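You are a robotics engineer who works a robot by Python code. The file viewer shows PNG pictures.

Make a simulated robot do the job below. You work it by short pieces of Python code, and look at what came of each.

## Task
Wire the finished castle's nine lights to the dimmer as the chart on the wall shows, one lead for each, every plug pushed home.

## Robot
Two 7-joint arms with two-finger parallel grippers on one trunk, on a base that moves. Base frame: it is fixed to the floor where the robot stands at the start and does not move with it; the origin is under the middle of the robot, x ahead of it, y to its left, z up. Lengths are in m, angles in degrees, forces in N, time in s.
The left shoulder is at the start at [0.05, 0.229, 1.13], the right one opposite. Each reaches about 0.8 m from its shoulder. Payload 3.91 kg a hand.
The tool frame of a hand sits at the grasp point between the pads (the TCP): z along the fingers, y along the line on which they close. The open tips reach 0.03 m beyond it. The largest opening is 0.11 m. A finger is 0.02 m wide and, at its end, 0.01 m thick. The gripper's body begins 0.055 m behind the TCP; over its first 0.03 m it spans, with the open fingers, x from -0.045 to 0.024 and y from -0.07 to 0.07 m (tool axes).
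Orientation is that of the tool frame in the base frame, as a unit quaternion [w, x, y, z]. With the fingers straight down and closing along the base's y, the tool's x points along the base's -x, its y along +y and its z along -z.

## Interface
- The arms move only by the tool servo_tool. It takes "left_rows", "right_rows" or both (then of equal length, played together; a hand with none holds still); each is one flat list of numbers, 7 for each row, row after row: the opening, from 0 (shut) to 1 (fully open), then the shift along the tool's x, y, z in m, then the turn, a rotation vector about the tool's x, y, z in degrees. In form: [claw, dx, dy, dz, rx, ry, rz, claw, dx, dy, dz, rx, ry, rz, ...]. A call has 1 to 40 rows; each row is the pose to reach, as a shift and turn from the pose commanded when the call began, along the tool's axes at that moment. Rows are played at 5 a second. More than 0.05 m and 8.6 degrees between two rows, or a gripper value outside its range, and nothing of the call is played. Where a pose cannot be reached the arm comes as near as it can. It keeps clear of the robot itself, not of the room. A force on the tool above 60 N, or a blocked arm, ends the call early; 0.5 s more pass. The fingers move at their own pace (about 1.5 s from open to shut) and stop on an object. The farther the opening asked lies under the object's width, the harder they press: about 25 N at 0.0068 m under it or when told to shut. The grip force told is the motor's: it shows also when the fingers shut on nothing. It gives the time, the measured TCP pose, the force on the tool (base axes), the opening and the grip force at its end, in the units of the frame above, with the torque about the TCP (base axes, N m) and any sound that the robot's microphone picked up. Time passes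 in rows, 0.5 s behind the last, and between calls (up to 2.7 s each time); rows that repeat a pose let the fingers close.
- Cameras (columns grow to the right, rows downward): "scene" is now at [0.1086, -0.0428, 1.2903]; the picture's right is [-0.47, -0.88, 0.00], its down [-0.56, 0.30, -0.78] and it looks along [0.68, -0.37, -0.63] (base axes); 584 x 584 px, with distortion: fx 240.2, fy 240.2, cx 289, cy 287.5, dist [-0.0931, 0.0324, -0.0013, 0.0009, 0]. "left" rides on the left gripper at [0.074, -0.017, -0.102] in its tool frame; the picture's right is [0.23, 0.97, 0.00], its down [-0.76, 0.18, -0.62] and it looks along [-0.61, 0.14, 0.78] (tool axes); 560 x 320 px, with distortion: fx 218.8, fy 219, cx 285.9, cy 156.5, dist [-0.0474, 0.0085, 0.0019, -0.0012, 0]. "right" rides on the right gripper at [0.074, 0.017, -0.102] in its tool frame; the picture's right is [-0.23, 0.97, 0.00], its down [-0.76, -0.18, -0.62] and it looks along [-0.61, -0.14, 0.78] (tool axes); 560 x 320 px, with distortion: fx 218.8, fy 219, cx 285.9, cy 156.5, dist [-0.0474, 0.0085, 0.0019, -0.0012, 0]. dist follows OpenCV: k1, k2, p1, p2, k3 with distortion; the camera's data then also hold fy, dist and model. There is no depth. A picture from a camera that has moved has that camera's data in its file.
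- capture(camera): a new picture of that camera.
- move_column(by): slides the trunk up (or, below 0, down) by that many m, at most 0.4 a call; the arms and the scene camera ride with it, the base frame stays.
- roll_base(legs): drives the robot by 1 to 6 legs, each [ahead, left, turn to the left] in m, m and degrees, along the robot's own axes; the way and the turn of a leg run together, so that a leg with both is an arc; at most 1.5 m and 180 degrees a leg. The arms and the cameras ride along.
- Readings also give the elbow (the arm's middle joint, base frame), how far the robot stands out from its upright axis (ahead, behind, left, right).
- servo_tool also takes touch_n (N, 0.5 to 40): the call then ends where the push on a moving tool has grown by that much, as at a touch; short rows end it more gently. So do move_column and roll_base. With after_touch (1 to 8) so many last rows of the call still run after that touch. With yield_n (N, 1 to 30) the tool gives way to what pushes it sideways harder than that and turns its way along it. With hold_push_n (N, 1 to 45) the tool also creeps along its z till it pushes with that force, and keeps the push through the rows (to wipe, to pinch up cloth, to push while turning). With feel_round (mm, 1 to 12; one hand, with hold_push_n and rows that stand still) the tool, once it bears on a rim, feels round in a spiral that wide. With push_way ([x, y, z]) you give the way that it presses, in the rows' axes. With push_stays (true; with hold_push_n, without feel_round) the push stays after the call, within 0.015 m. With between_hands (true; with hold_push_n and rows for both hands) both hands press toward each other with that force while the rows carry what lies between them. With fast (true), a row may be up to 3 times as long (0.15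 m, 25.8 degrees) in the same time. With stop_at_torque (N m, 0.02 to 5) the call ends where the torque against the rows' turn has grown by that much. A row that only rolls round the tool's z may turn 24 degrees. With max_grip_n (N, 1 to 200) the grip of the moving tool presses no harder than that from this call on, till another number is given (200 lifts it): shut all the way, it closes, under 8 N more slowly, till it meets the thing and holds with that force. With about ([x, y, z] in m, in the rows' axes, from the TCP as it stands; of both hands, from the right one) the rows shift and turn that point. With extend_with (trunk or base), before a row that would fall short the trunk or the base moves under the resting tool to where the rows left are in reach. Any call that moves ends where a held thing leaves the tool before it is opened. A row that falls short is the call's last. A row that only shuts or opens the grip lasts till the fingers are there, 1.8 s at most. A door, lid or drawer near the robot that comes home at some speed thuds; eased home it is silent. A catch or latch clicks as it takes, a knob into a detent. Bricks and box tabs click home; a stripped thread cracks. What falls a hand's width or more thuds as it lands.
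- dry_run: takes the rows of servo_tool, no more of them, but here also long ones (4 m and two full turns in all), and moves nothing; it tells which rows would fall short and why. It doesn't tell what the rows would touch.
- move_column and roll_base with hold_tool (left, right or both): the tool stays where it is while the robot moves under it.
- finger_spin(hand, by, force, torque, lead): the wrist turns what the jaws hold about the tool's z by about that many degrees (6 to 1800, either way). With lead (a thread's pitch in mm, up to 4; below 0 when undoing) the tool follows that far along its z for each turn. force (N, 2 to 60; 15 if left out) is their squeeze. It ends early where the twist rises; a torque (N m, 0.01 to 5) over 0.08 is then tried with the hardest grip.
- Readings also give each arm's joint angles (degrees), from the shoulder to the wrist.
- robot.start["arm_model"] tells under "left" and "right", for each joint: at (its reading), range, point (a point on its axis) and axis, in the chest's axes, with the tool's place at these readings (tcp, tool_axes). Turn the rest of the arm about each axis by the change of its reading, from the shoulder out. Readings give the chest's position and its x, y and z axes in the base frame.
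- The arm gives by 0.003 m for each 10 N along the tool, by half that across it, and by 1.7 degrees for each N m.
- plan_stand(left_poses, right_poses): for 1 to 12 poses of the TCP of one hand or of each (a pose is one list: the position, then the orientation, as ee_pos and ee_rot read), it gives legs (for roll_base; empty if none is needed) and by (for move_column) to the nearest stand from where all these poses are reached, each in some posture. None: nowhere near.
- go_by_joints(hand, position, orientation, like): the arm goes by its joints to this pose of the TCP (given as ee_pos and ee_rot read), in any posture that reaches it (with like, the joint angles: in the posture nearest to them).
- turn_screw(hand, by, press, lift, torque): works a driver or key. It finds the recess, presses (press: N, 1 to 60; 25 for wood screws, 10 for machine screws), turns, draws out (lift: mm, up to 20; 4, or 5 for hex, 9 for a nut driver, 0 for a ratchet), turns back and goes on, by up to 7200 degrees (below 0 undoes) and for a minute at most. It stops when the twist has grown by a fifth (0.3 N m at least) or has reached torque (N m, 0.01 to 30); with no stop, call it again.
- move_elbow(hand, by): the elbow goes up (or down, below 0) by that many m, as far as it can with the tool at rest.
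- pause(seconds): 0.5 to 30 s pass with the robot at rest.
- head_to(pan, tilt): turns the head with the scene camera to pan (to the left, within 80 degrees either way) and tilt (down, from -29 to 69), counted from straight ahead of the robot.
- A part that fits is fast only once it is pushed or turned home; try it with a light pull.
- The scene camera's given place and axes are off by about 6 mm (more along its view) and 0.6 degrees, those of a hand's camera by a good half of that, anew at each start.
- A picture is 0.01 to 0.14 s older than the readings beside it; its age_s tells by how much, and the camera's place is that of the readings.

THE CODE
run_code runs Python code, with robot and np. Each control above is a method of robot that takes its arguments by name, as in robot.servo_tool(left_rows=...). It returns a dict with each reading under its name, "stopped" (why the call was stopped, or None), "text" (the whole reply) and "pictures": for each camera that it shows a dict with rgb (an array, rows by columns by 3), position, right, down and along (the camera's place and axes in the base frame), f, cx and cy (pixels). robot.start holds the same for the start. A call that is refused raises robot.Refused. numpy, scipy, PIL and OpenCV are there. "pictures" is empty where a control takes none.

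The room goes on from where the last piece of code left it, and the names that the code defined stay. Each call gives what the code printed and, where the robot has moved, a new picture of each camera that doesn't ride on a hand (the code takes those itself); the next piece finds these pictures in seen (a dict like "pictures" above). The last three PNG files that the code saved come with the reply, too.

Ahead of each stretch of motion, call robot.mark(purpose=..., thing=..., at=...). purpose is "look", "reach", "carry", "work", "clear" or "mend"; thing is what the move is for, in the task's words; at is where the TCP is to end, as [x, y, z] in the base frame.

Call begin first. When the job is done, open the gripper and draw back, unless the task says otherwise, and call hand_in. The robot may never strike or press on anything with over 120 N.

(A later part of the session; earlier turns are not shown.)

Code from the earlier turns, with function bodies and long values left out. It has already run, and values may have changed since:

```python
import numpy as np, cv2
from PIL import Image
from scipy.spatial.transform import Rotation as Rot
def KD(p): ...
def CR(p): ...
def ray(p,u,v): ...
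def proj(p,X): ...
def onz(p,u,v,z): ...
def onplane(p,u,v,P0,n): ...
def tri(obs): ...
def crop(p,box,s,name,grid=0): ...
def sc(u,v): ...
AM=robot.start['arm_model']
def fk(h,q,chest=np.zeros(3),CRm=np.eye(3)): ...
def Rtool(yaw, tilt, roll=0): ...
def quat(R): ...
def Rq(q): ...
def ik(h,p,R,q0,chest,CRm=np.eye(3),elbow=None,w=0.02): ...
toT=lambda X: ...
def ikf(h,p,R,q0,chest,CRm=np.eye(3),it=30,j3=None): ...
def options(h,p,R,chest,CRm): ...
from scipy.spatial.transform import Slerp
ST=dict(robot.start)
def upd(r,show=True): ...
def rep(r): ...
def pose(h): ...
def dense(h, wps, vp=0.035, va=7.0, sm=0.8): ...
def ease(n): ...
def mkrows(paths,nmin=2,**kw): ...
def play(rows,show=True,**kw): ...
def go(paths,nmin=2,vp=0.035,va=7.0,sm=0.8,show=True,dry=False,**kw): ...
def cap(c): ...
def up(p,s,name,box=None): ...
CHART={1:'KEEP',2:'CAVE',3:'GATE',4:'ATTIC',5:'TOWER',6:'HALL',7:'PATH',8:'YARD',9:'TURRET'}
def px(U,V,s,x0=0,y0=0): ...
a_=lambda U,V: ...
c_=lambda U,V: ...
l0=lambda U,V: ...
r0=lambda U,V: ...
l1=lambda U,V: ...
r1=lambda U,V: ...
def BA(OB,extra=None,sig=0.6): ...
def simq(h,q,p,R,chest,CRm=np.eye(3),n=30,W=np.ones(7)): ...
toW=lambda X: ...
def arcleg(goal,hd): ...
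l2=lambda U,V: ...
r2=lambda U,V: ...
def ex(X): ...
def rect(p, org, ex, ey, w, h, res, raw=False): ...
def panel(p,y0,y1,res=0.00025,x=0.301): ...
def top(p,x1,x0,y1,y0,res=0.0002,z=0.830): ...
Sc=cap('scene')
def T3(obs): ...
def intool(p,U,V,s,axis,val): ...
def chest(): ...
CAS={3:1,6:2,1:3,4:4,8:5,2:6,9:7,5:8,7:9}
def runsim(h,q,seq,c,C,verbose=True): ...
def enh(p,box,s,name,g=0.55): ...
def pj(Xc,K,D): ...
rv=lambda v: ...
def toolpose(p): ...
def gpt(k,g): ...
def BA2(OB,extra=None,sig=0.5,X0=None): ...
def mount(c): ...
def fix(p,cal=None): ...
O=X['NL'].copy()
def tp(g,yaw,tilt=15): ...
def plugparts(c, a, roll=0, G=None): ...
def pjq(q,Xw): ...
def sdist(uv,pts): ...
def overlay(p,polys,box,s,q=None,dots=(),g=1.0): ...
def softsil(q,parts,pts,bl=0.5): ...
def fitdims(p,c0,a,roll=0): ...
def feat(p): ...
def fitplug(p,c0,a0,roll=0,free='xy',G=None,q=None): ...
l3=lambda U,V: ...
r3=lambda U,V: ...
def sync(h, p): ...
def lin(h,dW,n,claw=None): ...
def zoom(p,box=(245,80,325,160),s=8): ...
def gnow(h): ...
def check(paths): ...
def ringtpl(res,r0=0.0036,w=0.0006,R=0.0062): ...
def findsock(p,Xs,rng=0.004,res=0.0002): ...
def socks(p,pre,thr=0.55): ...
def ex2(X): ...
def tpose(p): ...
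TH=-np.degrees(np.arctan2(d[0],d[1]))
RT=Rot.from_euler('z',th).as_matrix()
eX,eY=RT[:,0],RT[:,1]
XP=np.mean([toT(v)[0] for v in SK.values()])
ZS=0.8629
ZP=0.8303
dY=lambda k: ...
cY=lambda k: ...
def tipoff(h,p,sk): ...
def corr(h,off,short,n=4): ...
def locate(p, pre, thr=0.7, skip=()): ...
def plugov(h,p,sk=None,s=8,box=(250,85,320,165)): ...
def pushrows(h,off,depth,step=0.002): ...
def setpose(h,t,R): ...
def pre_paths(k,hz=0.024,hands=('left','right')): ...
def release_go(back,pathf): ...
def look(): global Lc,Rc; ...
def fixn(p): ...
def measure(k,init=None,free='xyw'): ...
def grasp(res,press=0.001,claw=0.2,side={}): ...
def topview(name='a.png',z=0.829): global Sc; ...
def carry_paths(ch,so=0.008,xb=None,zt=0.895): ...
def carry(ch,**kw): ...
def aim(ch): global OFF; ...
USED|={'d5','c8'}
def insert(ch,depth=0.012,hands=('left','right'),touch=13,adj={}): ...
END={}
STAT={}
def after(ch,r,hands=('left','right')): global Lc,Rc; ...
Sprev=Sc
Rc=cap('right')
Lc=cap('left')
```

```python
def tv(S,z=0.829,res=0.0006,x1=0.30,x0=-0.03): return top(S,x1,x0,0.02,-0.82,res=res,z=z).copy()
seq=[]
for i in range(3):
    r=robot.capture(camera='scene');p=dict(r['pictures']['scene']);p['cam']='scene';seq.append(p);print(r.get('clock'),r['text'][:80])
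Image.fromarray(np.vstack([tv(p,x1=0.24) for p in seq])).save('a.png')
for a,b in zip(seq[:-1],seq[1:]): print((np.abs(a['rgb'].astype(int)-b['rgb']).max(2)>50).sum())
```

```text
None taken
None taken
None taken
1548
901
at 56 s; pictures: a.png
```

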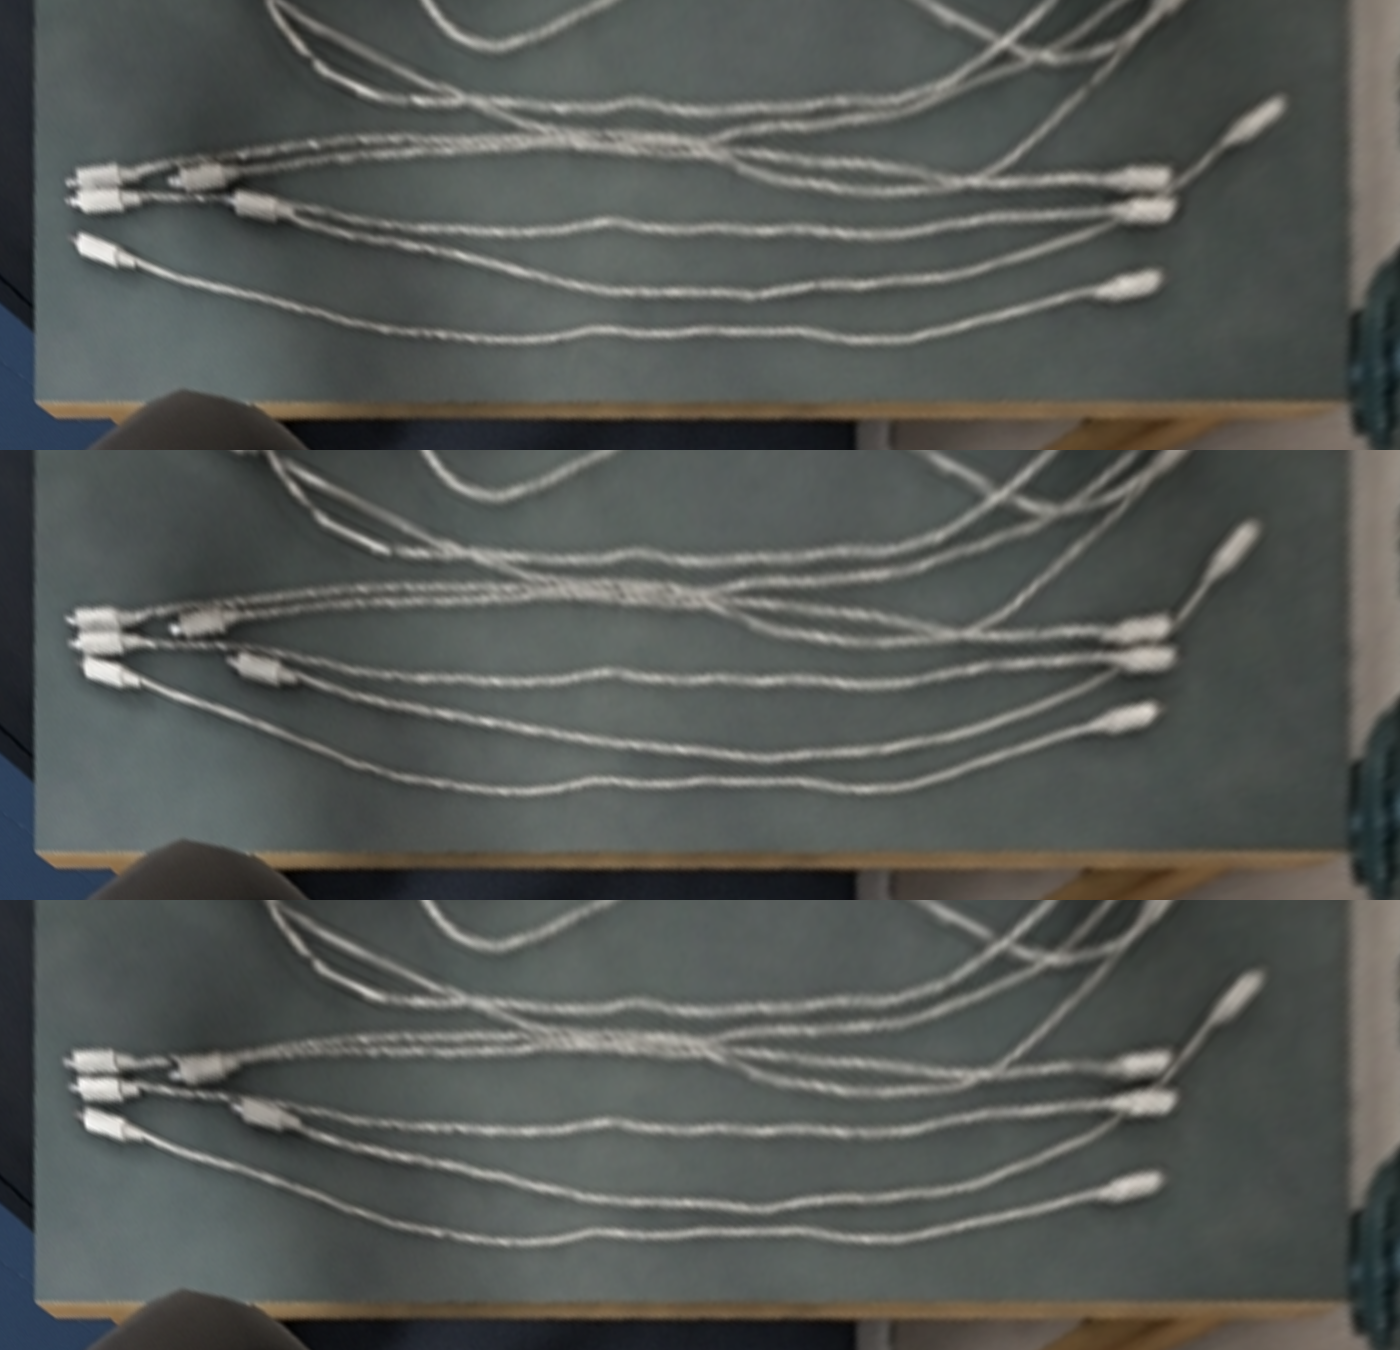

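```python
USED|={'d2','c6'}
def hover_paths(gl,gr,z=0.90):
    out={}
    for h,sg,g in(('left',1,gl),('right',-1,gr)):
        g0_=gnow(h);e=np.array([g[0],g[1],z])
        out[h]=[(*tp(g0_+[-0.006,0,0.022],0),0.2,0.018),(*tp(g0_+[-0.03,0.08*(e[1]-g0_[1]),0.042],sg*8),0.2),(*tp(e,sg*90),0.2)]
    return out
robot.mark(purpose='reach',thing='third lead, both plugs',at=list(tp([0.17,-0.68,0.91],-90)[0]))
release_go({'left':0.002,'right':0.002},lambda:hover_paths((0.15,-0.08),(0.17,-0.68),0.91))
seq=[]
for i in range(3):
    r=robot.capture(camera='scene');p=dict(r['pictures']['scene']);p['cam']='scene';seq.append(p)
Image.fromarray(np.vstack([tv(p,x1=0.30,x0=-0.01,res=0.0007) for p in seq])).save('c.png')
for a,b in zip(seq[:-1],seq[1:]): print((np.abs(a['rgb'].astype(int)-b['rgb']).max(2)>50).sum())
look()
```

```text
left margin j7 20  [ 86.  31. -96.  93.  79. -95. 152.]
right margin j6 -2 wall 0.063 [  39.   40.  -19.   87.   32. -117.   97.]
t 60.4 stopped: None
  extra {"left joints allow a turn about the tool's z of": [320.0, -20.0], "right joints allow a turn about the tool's z of": [70.0, -290.0]}
  left [0.63, -0.0585, 0.9308] F [-0.4, 0.0, 0.5] op 0.0214 0.0 q [ 86.  31. -96.  94.  79. -95. 153.] elb [0.4975, 0.1618, 1.1597]
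  right [0.5803, -0.6446, 0.9321] F [-0.6, -0.2, 0.8] op 0.0218 0.0 q [  42.   46.  -27.   88.   40. -113.  103.] elb [0.3019, -0.6384, 1.0289]
963
1015
at 63 s; pictures: scene, c.png, a.png, b.png
```

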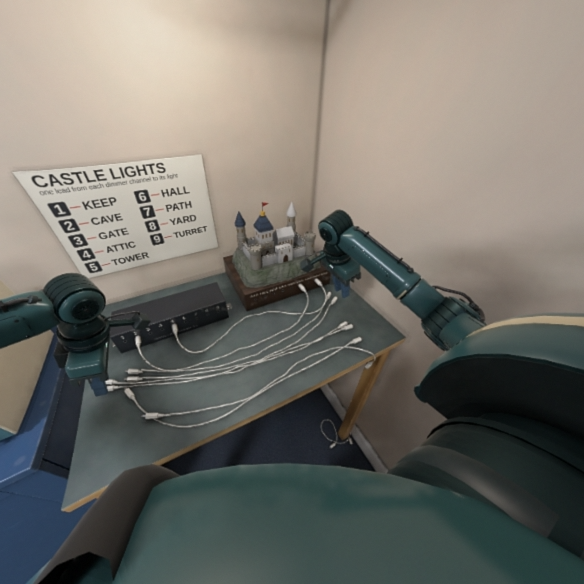

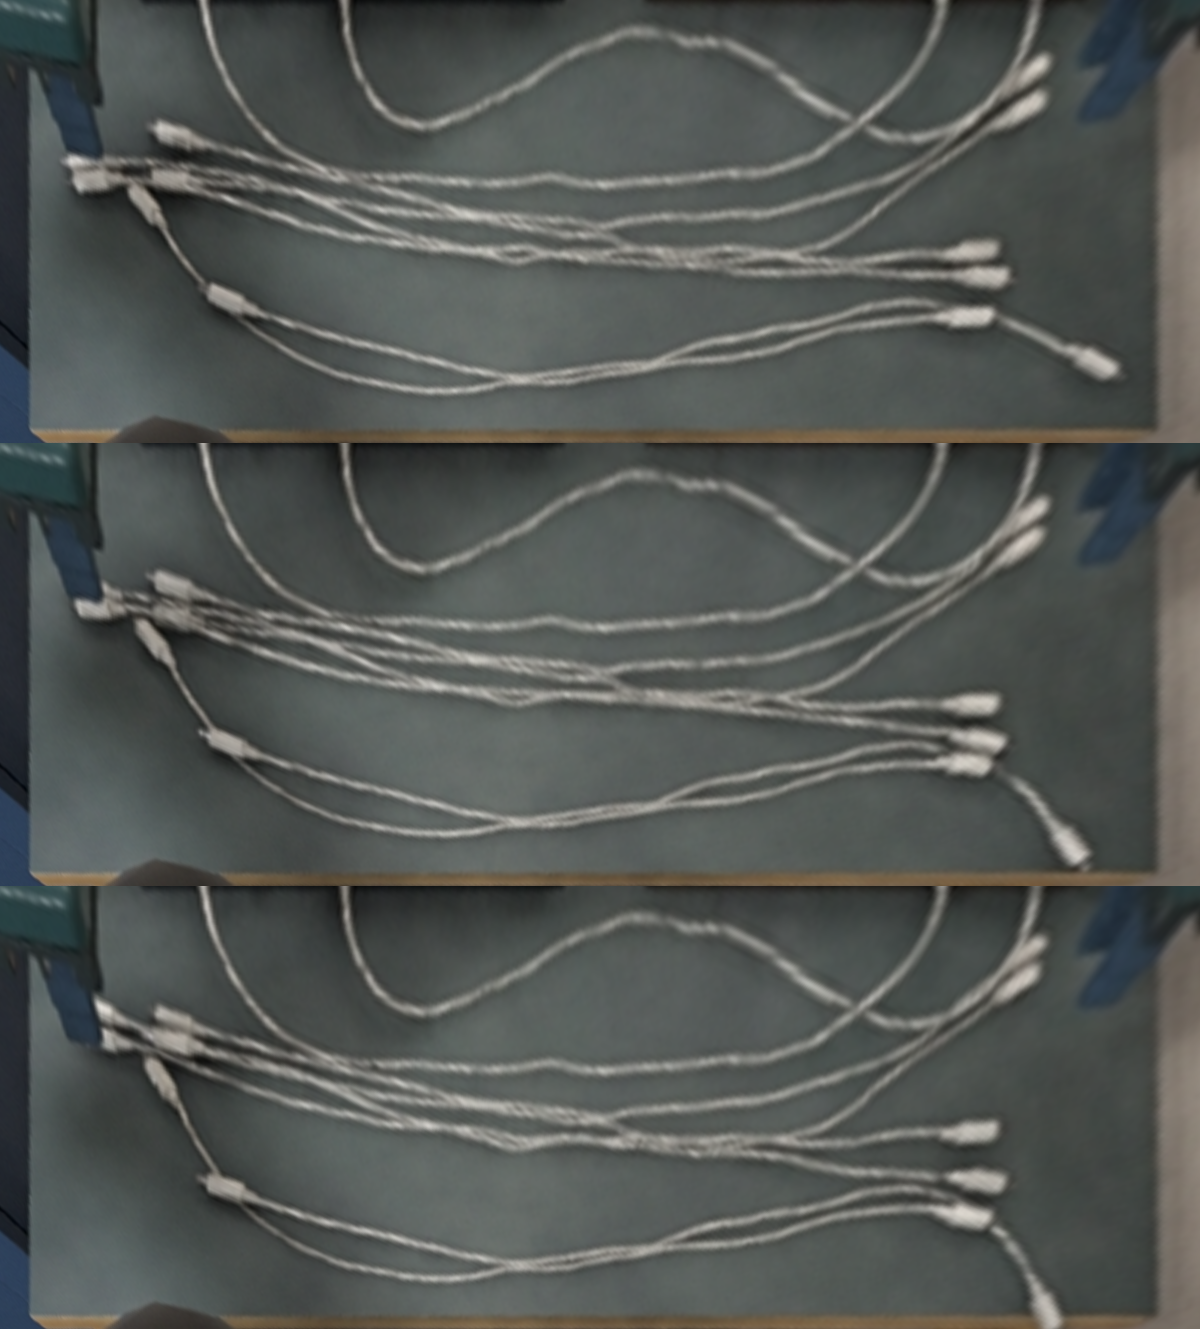

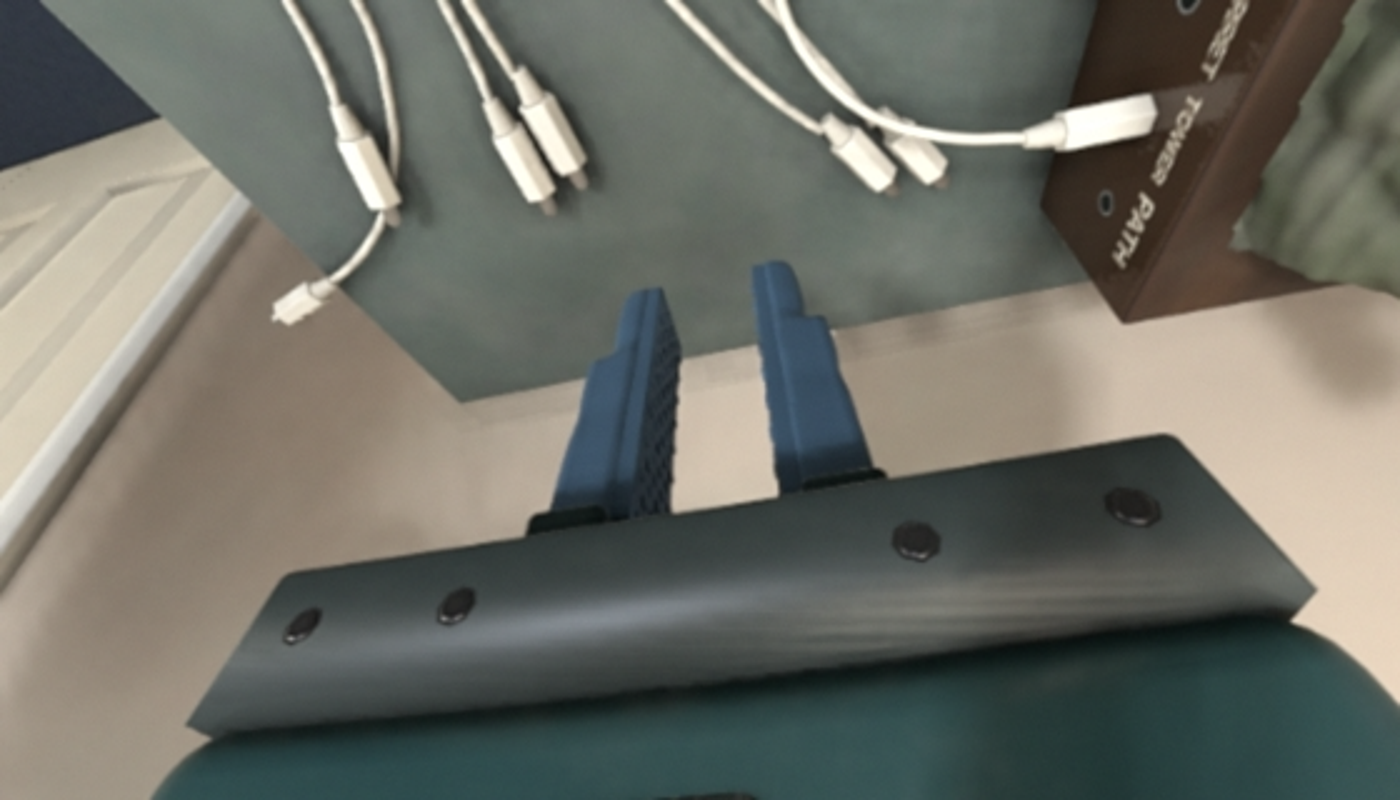

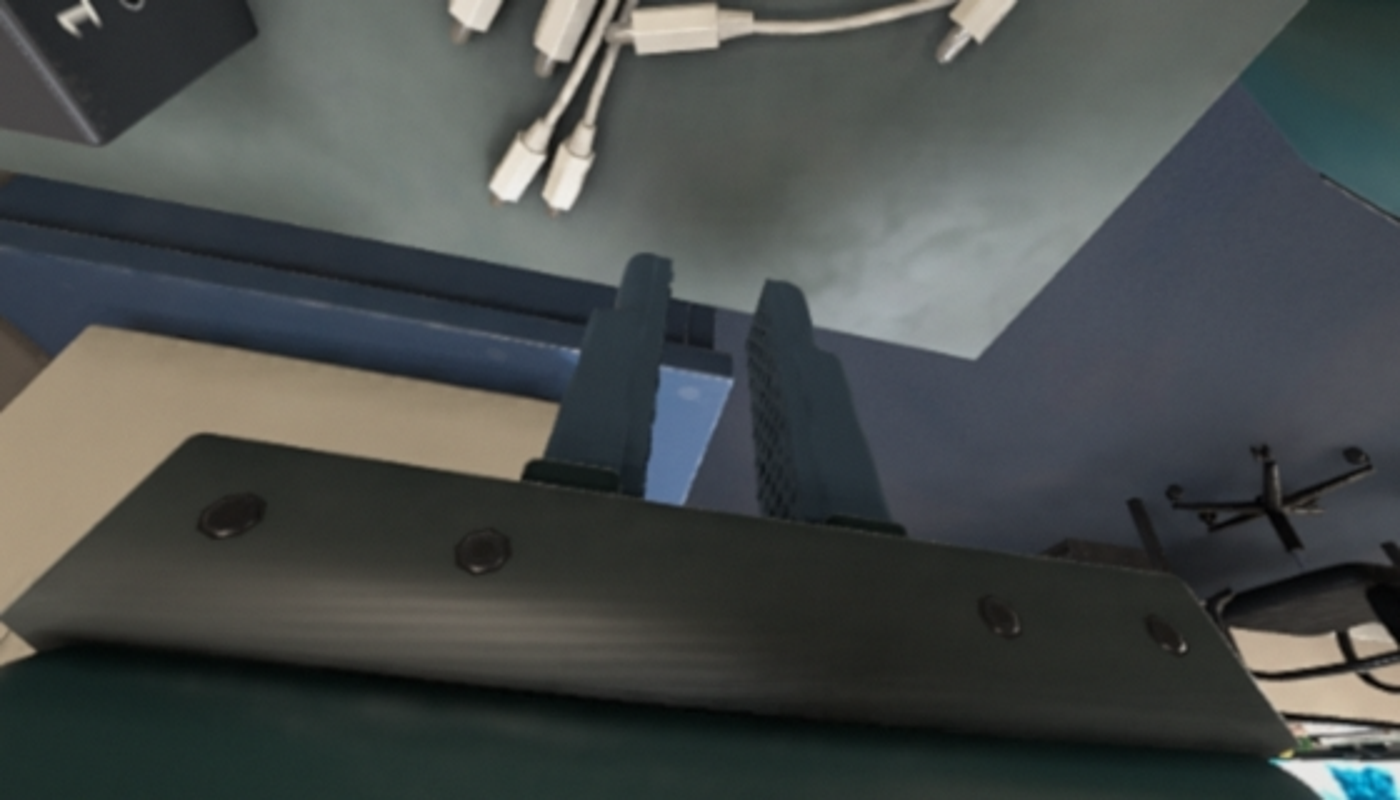

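```python
from scipy.signal import find_peaks
def scap():
    r=robot.capture(camera='scene');p=dict(r['pictures']['scene']);p['cam']='scene';return p
def cords(S,y):
    im=top(S,0.20,0.0,y+0.01,y-0.01,res=0.001,z=0.827).astype(float).min(2).mean(1)
    pk,_=find_peaks(im,prominence=25);return sorted(0.20-(pk+0.5)*0.001)
old=seq[-1];S=scap();cs={y:cords(S,y) for y in(-0.42,-0.47)};print(cs)
near=[x for v in cs.values() for x in v if x<0.095]
if near:
    lo,hi=min(near),max(near);op=min(0.105,hi-lo+0.05);xc=max((lo+hi)/2,0.02)
    for yaw,tl in((-90,0),(-75,0),(-60,0)):
        R=Rtool(yaw+TH,tl);p=toW([xc,-0.445,0.8505]);p0,_=pose('right')
        paths={'right':[(p+[0,0,0.035],R,op/0.11,0.047),(p,R,op/0.11,0.025)]}
        rows=mkrows(paths,vp=0.045,sm=0.4)['right'];rows[:,0]=op/0.11
        stp=np.linalg.norm(np.diff(np.r_[[np.zeros(3)],rows[:,1:4]],axis=0),axis=1).max()
        last=rows[-1].copy();last[0]=0;rows=np.vstack([rows,last])
        d=robot.dry_run(right_rows=[float(x) for x in rows.ravel()]);print(yaw,stp,d['text'][:200])
        if 'every row is in reach' in d['text']:
            robot.mark(purpose='mend',thing='leads rolling off the table',at=list(p))
            play({'right':rows},**({'fast':True} if stp>0.0499 else {}));break
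seq=[scap() for i in range(2)]
Image.fromarray(np.vstack([tv(p,x1=0.30,x0=-0.03,res=0.0007) for p in [S]+seq[1:]])).save('c.png')
Image.fromarray(np.hstack([zoom(p,(290,395,370,475),5) for p in(old,S,seq[-1])])).save('b.png')
Rc=cap('right');up(Rc,2.5,'a.png')
```

```text
{-0.42: [np.float64(0.1135), np.float64(0.12250000000000001), np.float64(0.1595), np.float64(0.17350000000000002)], -0.47: [np.float64(0.10850000000000001), np.float64(0.12450000000000001), np.float64(0.1655), np.float64(0.17750000000000002)]}
at 68 s; pictures: c.png, b.png, a.png
```

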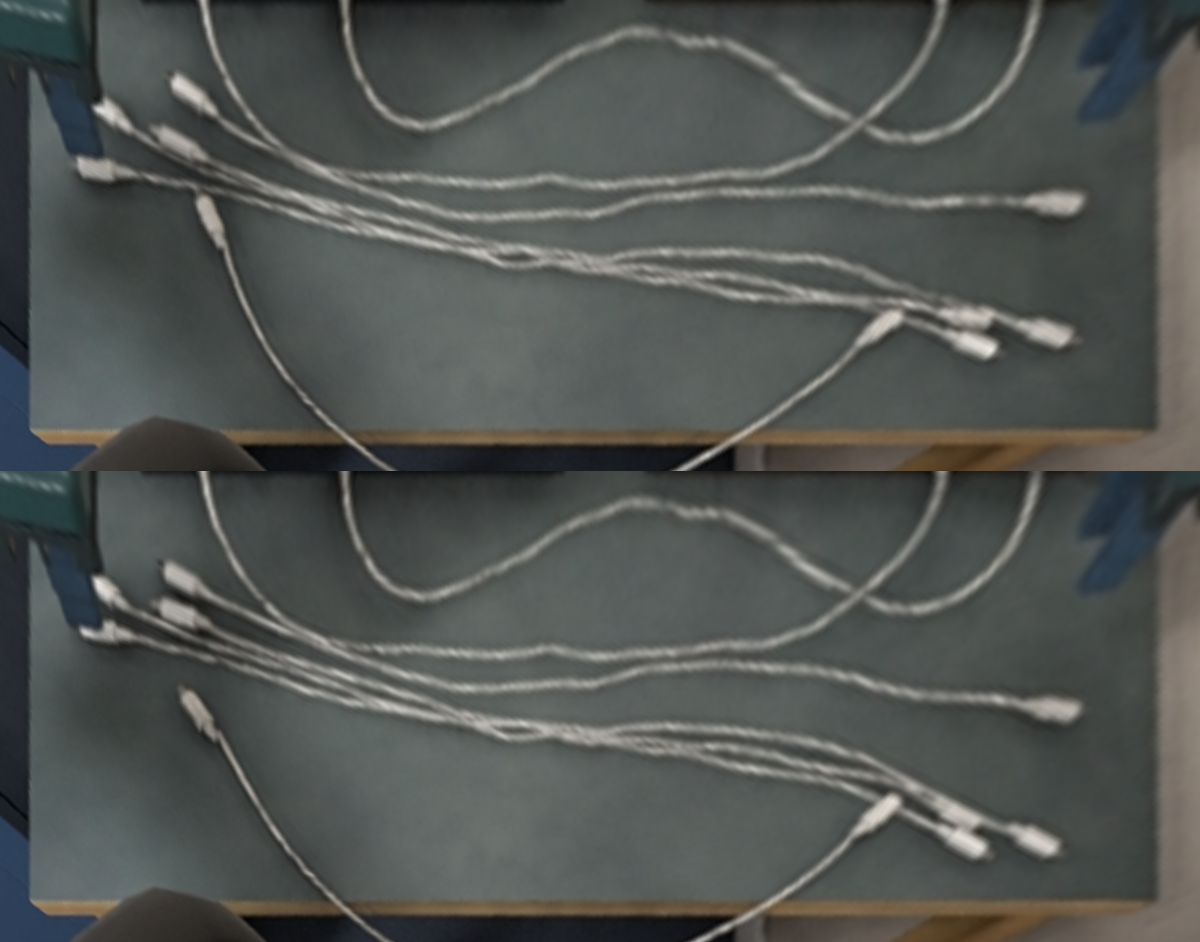

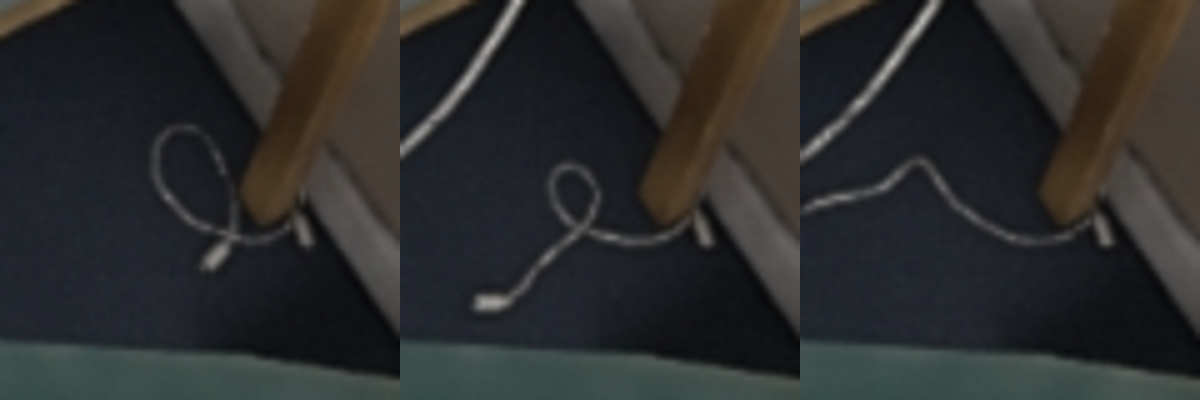

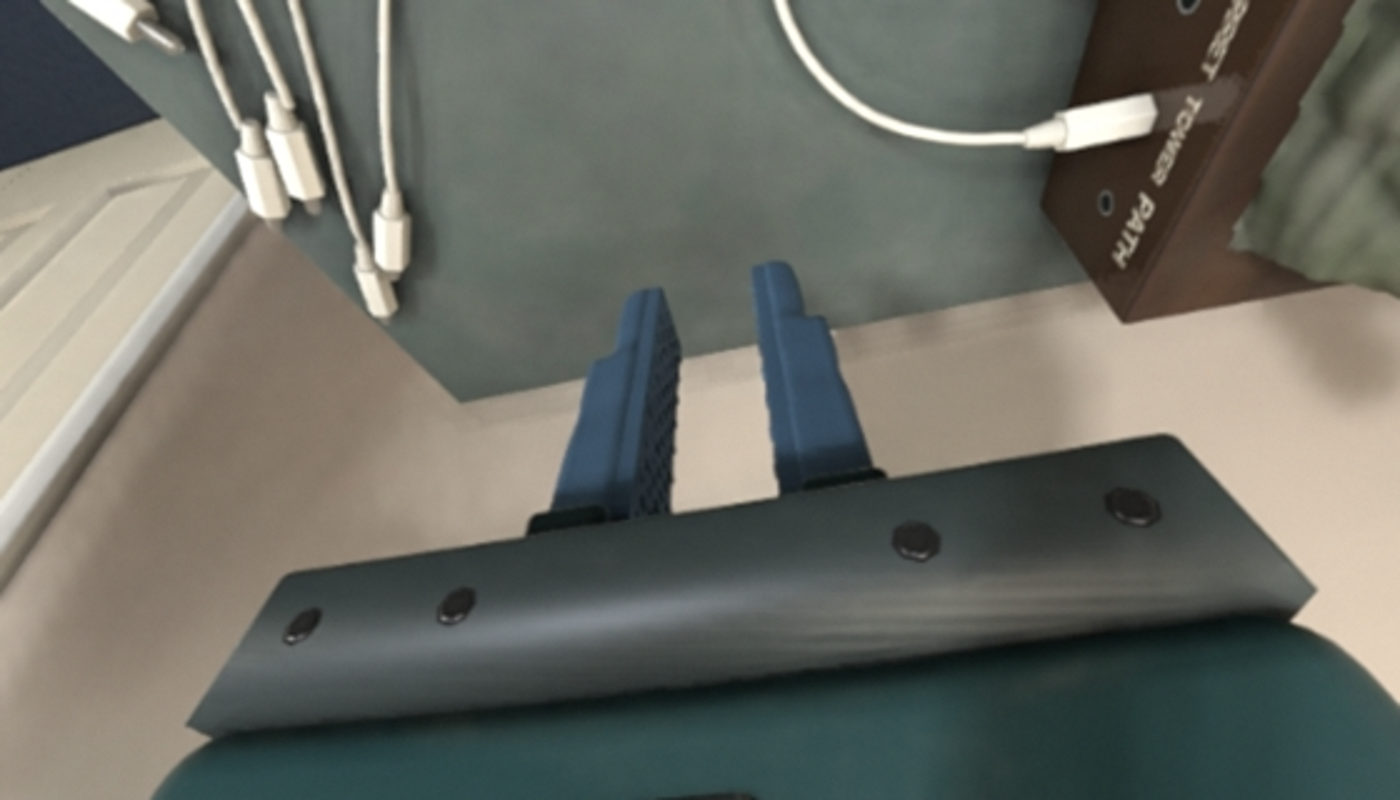

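```python
def evalp(h,wps):
    c,C=chest();q=np.array(ST[h+'_joint angles']);rg=np.array(AM[h]['range']);mm=99;wall=9
    for w in wps:
        q,el=simq(h,q,w[0],w[1],c,C,n=5);mm=min(mm,np.minimum(q-rg[:,0],rg[:,1]-q).min());wall=min(wall,toT(el)[:,1].min()+0.823-0.076)
    return mm,wall
paths={}
for h,cands,op in(('left',[(0.112,-0.29,y,0) for y in(72,60,50)],0.102),('right',[(0.062,-0.55,-90,0),(0.062,-0.54,-75,0),(0.062,-0.54,-60,0)],0.108)):
    for x,y,yaw,tl in cands:
        R=Rtool(yaw+TH,tl);p=toW([x,y,0.8495]);w=[(p+[0,0,0.03],R,op/0.11,0.047),(p,R,op/0.11,0.025)];mm,wall=evalp(h,w);print(h,yaw,mm,wall)
        if mm>1 and wall>0.015: paths[h]=w;break
rows=mkrows(paths,vp=0.047,va=8,sm=0.4)
for h in rows:
    rows[h][:,0]=paths[h][-1][2];last=rows[h][-1].copy();last[0]=0;rows[h]=np.vstack([rows[h],last])
print({h:len(v) for h,v in rows.items()})
robot.mark(purpose='mend',thing='leads rolling off the table',at=list(paths['left'][-1][0]))
play(rows,fast=True)
S=scap();Image.fromarray(tv(S,x1=0.30,x0=-0.06)).save('c.png');look()
```

```text
left 72 23.433482400664133 0.7377602646879297
right -90 2.4063596682241126 0.04821195223245274
{'left': 9, 'right': 9}
t 71.3 stopped: None
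  extra {"left joints allow a turn about the tool's z of": [320.0, -60.0], "right joints allow a turn about the tool's z of": [60.0, -310.0], 'heard': 'thud, thud, thud, thud'}
  left [0.5689, -0.2598, 0.8529] F [0.6, -2.5, 1.7] op 0.0022 25.2 q [ 74.   6. -95.  81.  75. -80. 147.] elb [0.5079, 0.03, 1.0954]
  right [0.4894, -0.5067, 0.8525] F [4.6, 2.7, 5.5] op 0.0001 19.9 q [ 24.  55. -36. 113.  58. -96. 130.] elb [0.2316, -0.6602, 1.0194]
at 73 s; pictures: scene, c.png, a.png, b.png
```

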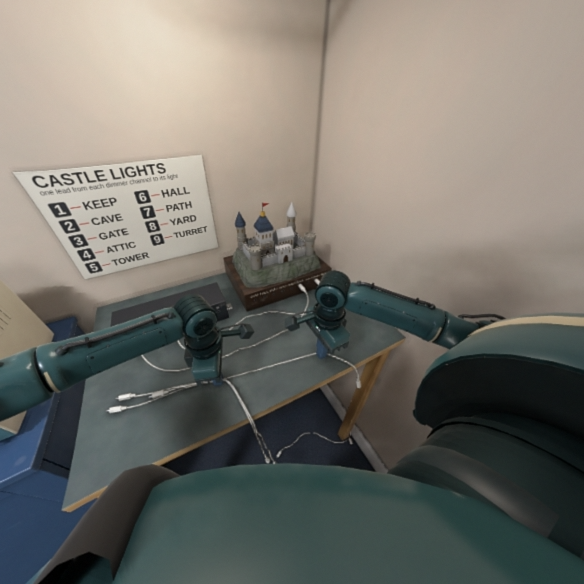

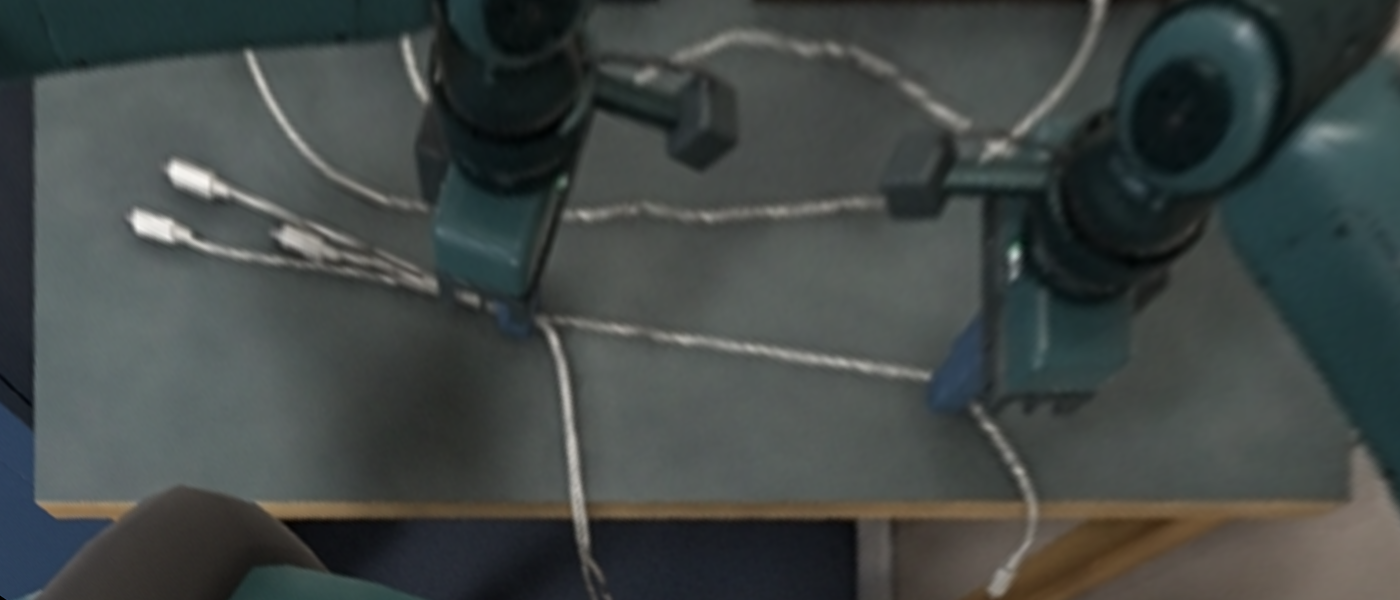

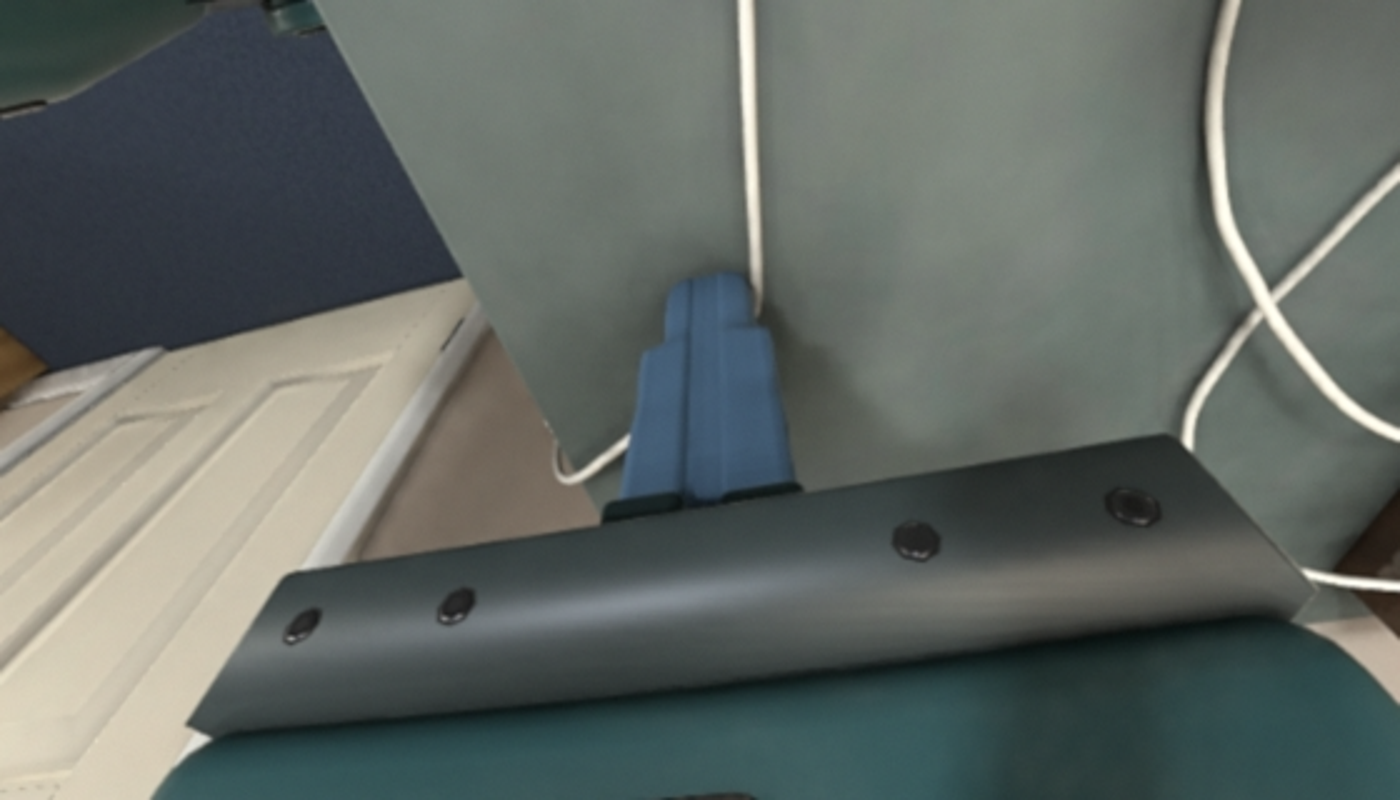

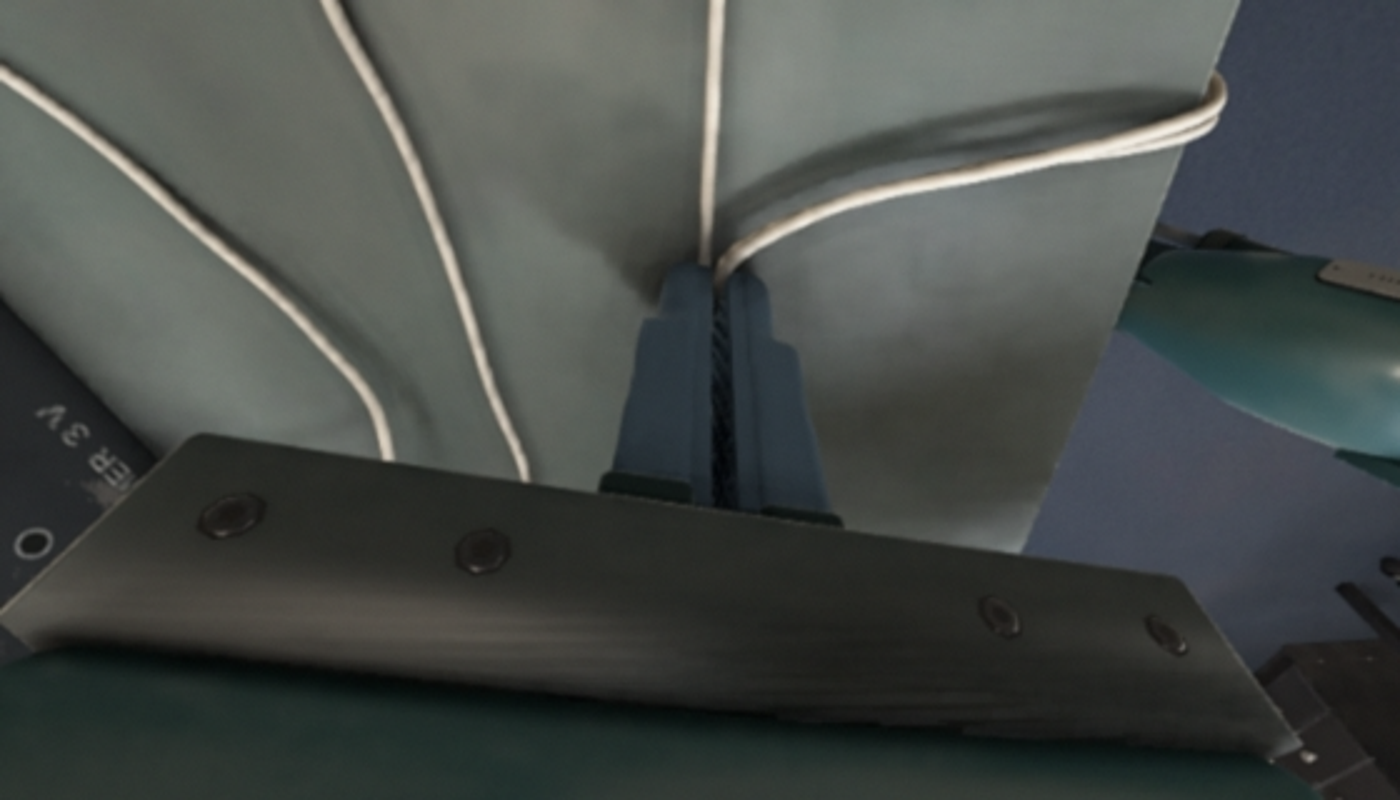

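```python
print(ST['clock'])
seq=[scap() for i in range(3)]
for a,b in zip(seq[:-1],seq[1:]): print((np.abs(a['rgb'].astype(int)-b['rgb']).max(2)>50).sum())
Image.fromarray(np.vstack([zoom(p,(90,360,400,480),4) for p in seq])).save('a.png')
```

```text
71.3
474
428
at 77 s; pictures: a.png
```

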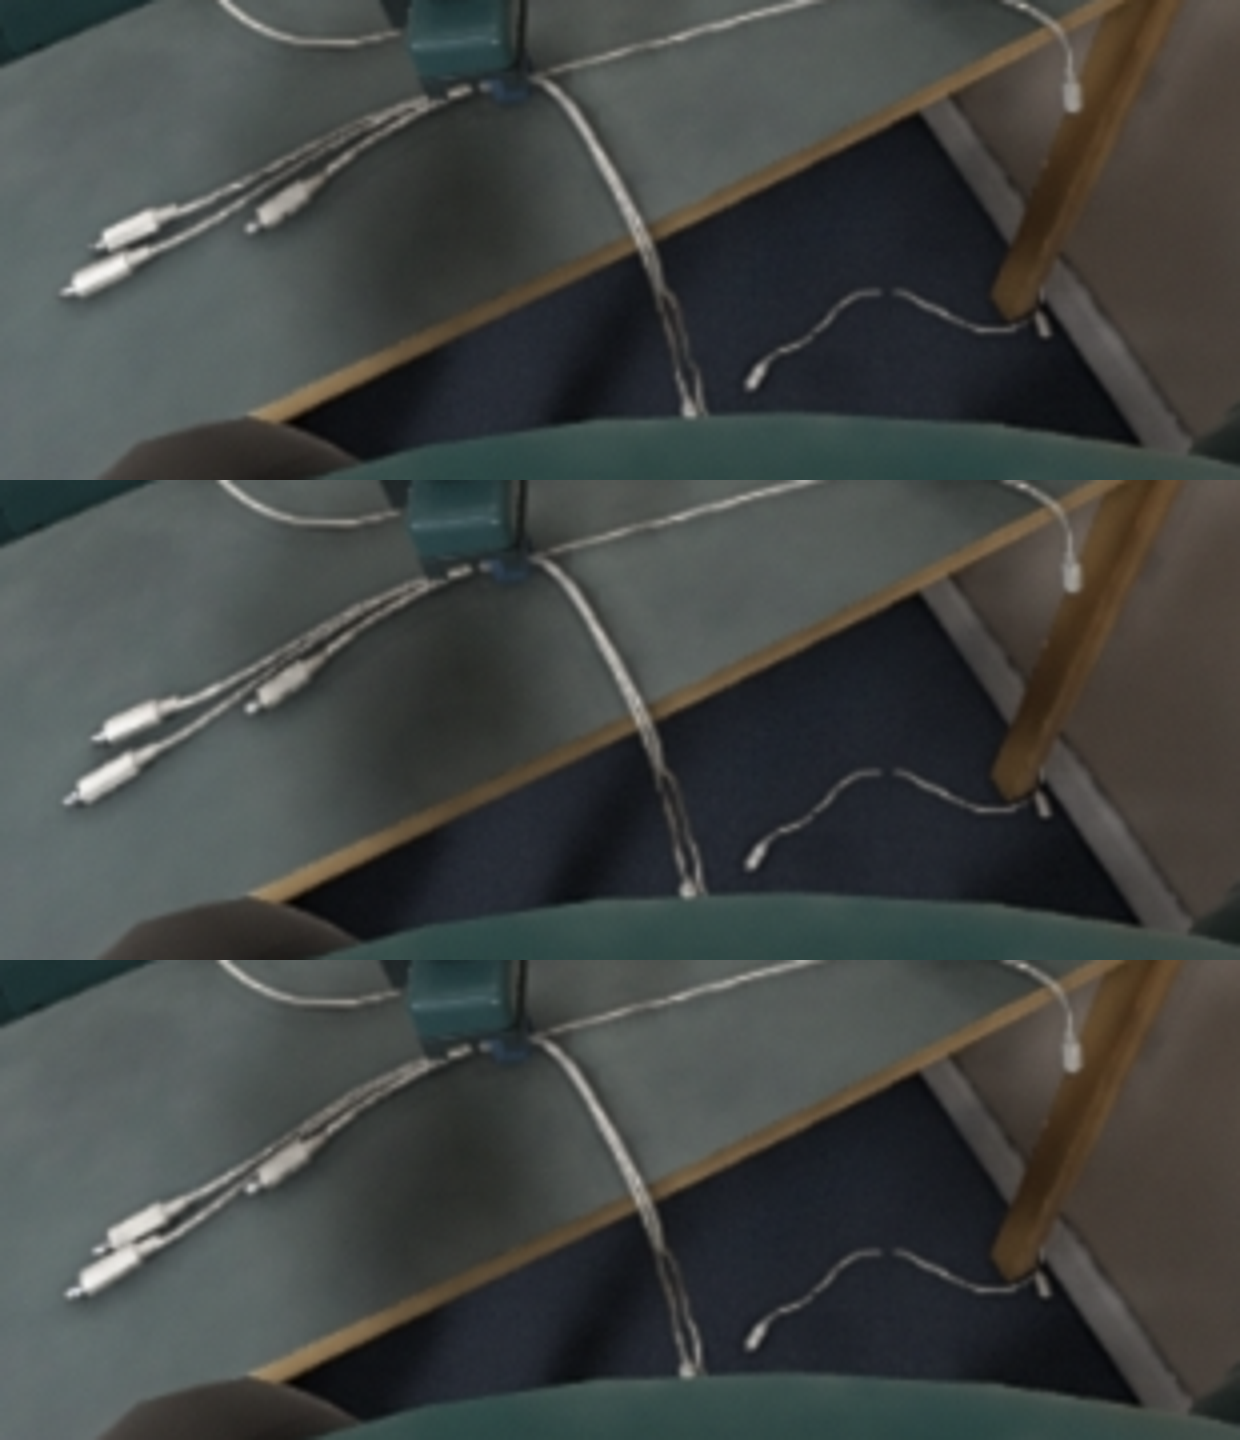

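```python
YW=-0.821
BOX={'table':([0,-0.796,0.73],[0.545,0.002,0.825]),'legR':([0.015,-0.78,0],[0.07,-0.725,0.8]),'legL':([0.015,-0.07,0],[0.07,-0.015,0.8]),
 'dimmer':([0.30,-0.378,0.82],[0.42,-0.078,0.89]),'cbase':([0.30,-0.742,0.82],[0.53,-0.433,0.89]),'castle':([0.327,-0.72,0.88],[0.52,-0.45,1.15]),
 'wall':([-3,-2,0],[3,YW,3]),'cab':([0.11,0.085,0],[0.6,2,0.83]),'oven':([0.17,0.10,0.8],[0.55,0.7,1.1]),'floor':([-5,-5,-1],[5,5,0])}
def spheres(h,q,c,C,op=0.03,fing=True):
    t,R,pts,_=fk(h,q,c,C);S=[];sg=-1 if h=='left' else 1
    for s in(0.33,0.66): S.append([*(pts[1]+(pts[3]-pts[1])*s),0.06])
    S.append([*pts[3],0.074])
    for s in(0.25,0.5,0.75): S.append([*(pts[3]+(pts[5]-pts[3])*s),0.05])
    S.append([*pts[5],0.056])
    L=[(0,0,-0.135,0.042),(0.08,sg*0.017,-0.11,0.028)]+[(-0.008,y,-0.09,0.036) for y in(-0.04,0,0.04)]
    if fing: L+=[(0,y*(op/2+0.007),z,0.011) for y in(-1,1) for z in(-0.04,-0.01,0.016)]
    for x,y,z,r in L: S.append([*(t+R@[x,y,z]),r])
    return np.array(S)
def clear(S,skip=(),extra=None):
    Pt=(S[:,:3]-O)@RT;best=(9,'')
    for n,(lo,hi) in BOX.items():
        if n in skip: continue
        d=np.linalg.norm(np.maximum(np.maximum(np.array(lo)-Pt,Pt-np.array(hi)),0),axis=1)-S[:,3]
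        if d.min()<best[0]: best=(float(d.min()),f'{n}:{d.argmin()}')
    if extra is not None:
        d=np.linalg.norm(S[:,None,:3]-extra[None,:,:3],axis=2)-S[:,None,3]-extra[None,:,3]
        if d.min()<best[0]: best=(float(d.min()),'other arm')
    return best
def simpath(h,q,wps,c=None,C=None,n=6,extra=None,skip=(),start=0,verbose=False):
    if c is None: c,C=chest()
    rg=np.array(AM[h]['range']);mm=(99,0);cl=(9,'');q=np.array(q,float);k=0
    for w in wps:
        t0,R0_,_,_=fk(h,q,c,C);sl=Slerp([0,1],Rot.from_matrix([R0_,w[1]]))
        for s in np.linspace(0,1,n+1)[1:]:
            q,e,pts=ikf(h,t0+(w[0]-t0)*s,sl(s).as_matrix(),q,c,C,it=12);k+=1
            m=np.minimum(q-rg[:,0],rg[:,1]-q);m[3]+=0
            if e>2e-3: m[:]=-50
            if m.min()<mm[0]: mm=(float(m.min()),int(m.argmin()+1))
            cc=clear(spheres(h,q,c,C,fing=k>start),skip,extra)
            if cc[0]<cl[0]: cl=cc
        if verbose: print('   ',q.round(),'elbow',toT(pts[3]).round(3),'wrist',toT(pts[5]).round(3),mm,cl)
    return q,mm,cl
def Rgrip(a,side,tilt=15):
    # a: plug axis (to the pin); side: direction from which the fingers point at the plug (base frame)
    a=np.array(a,float);a/=np.linalg.norm(a);s=np.array(side,float);s-=a*(s@a);s/=np.linalg.norm(s);t=np.radians(tilt)
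    z=s*np.cos(t)+a*np.sin(t);x=-a*np.cos(t)+s*np.sin(t);return np.c_[x,np.cross(z,x),z]
def hang(g,az,tilt=15):
    R=Rgrip([0,0,-1],RT@[np.cos(np.radians(az)),np.sin(np.radians(az)),0],tilt);return toW(g)-R[:,2]*0.019,R
c,C=chest();qr=np.array(ST['right_joint angles']);ql=np.array(ST['left_joint angles']);SL=spheres('left',ql,c,C)
print(toT(c),clear(spheres('right',qr,c,C,fing=False),extra=SL))
for az in(90,70,50):
  for z in(0.46,0.54,0.62):
    p,R=hang([-0.01,-0.36,z],az);out=[]
    for j3 in(-60,-30,0,30):
        for q0 in([0,15,j3,60,0,-60,0],[0,15,j3,60,60,-60,90]):
            q,e,pts=ikf('right',p,R,q0,c,C,j3=j3,it=60)
            if e<1e-3: out.append((q.round().tolist(),round(clear(spheres('right',q,c,C))[0],3)));break
    print(az,z,out)
Rc=cap('right');Lc=cap('left');enh(Lc,(430,170,560,320),6,'a.png');S=scap();up(S,2,'b.png')
```

```text
[-0.3249 -0.2561  1.1847] (0.01732794572121983, 'wall:2')
90 0.46 []
90 0.54 []
90 0.62 [([16.0, 27.0, -60.0, 45.0, 144.0, -65.0, 40.0], -0.028), ([8.0, 20.0, -30.0, 45.0, 115.0, -74.0, 48.0], -0.028), ([5.0, 9.0, 0.0, 45.0, 85.0, -86.0, 50.0], -0.028), ([8.0, -3.0, 30.0, 45.0, 55.0, -98.0, 46.0], -0.028)]
70 0.46 []
70 0.54 []
70 0.62 [([6.0, 33.0, -60.0, 59.0, 165.0, -46.0, 30.0], 0.002), ([-5.0, 23.0, -30.0, 59.0, 130.0, -54.0, 46.0], 0.002), ([-9.0, 8.0, 0.0, 59.0, 98.0, -69.0, 53.0], 0.002), ([-5.0, -8.0, 30.0, 59.0, 69.0, -86.0, 51.0], 0.002)]
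50 0.46 []
50 0.54 [([7.0, 13.0, -60.0, 23.0, -172.0, -58.0, 11.0], 0.074), ([3.0, 9.0, -30.0, 23.0, 155.0, -59.0, 17.0], 0.074), ([1.0, 3.0, 0.0, 23.0, 123.0, -63.0, 23.0], 0.074), ([3.0, -3.0, 30.0, 23.0, 92.0, -69.0, 25.0], 0.074)]
50 0.62 [([-2.0, 33.0, -60.0, 68.0, -162.0, -35.0, 3.0], 0.036), ([-14.0, 22.0, -30.0, 68.0, 152.0, -37.0, 31.0], 0.036), ([-19.0, 4.0, 0.0, 68.0, 110.0, -51.0, 49.0], 0.036), ([-14.0, -14.0, 30.0, 68.0, 80.0, -71.0, 51.0], 0.036)]
at 80 s; pictures: a.png, b.png
```

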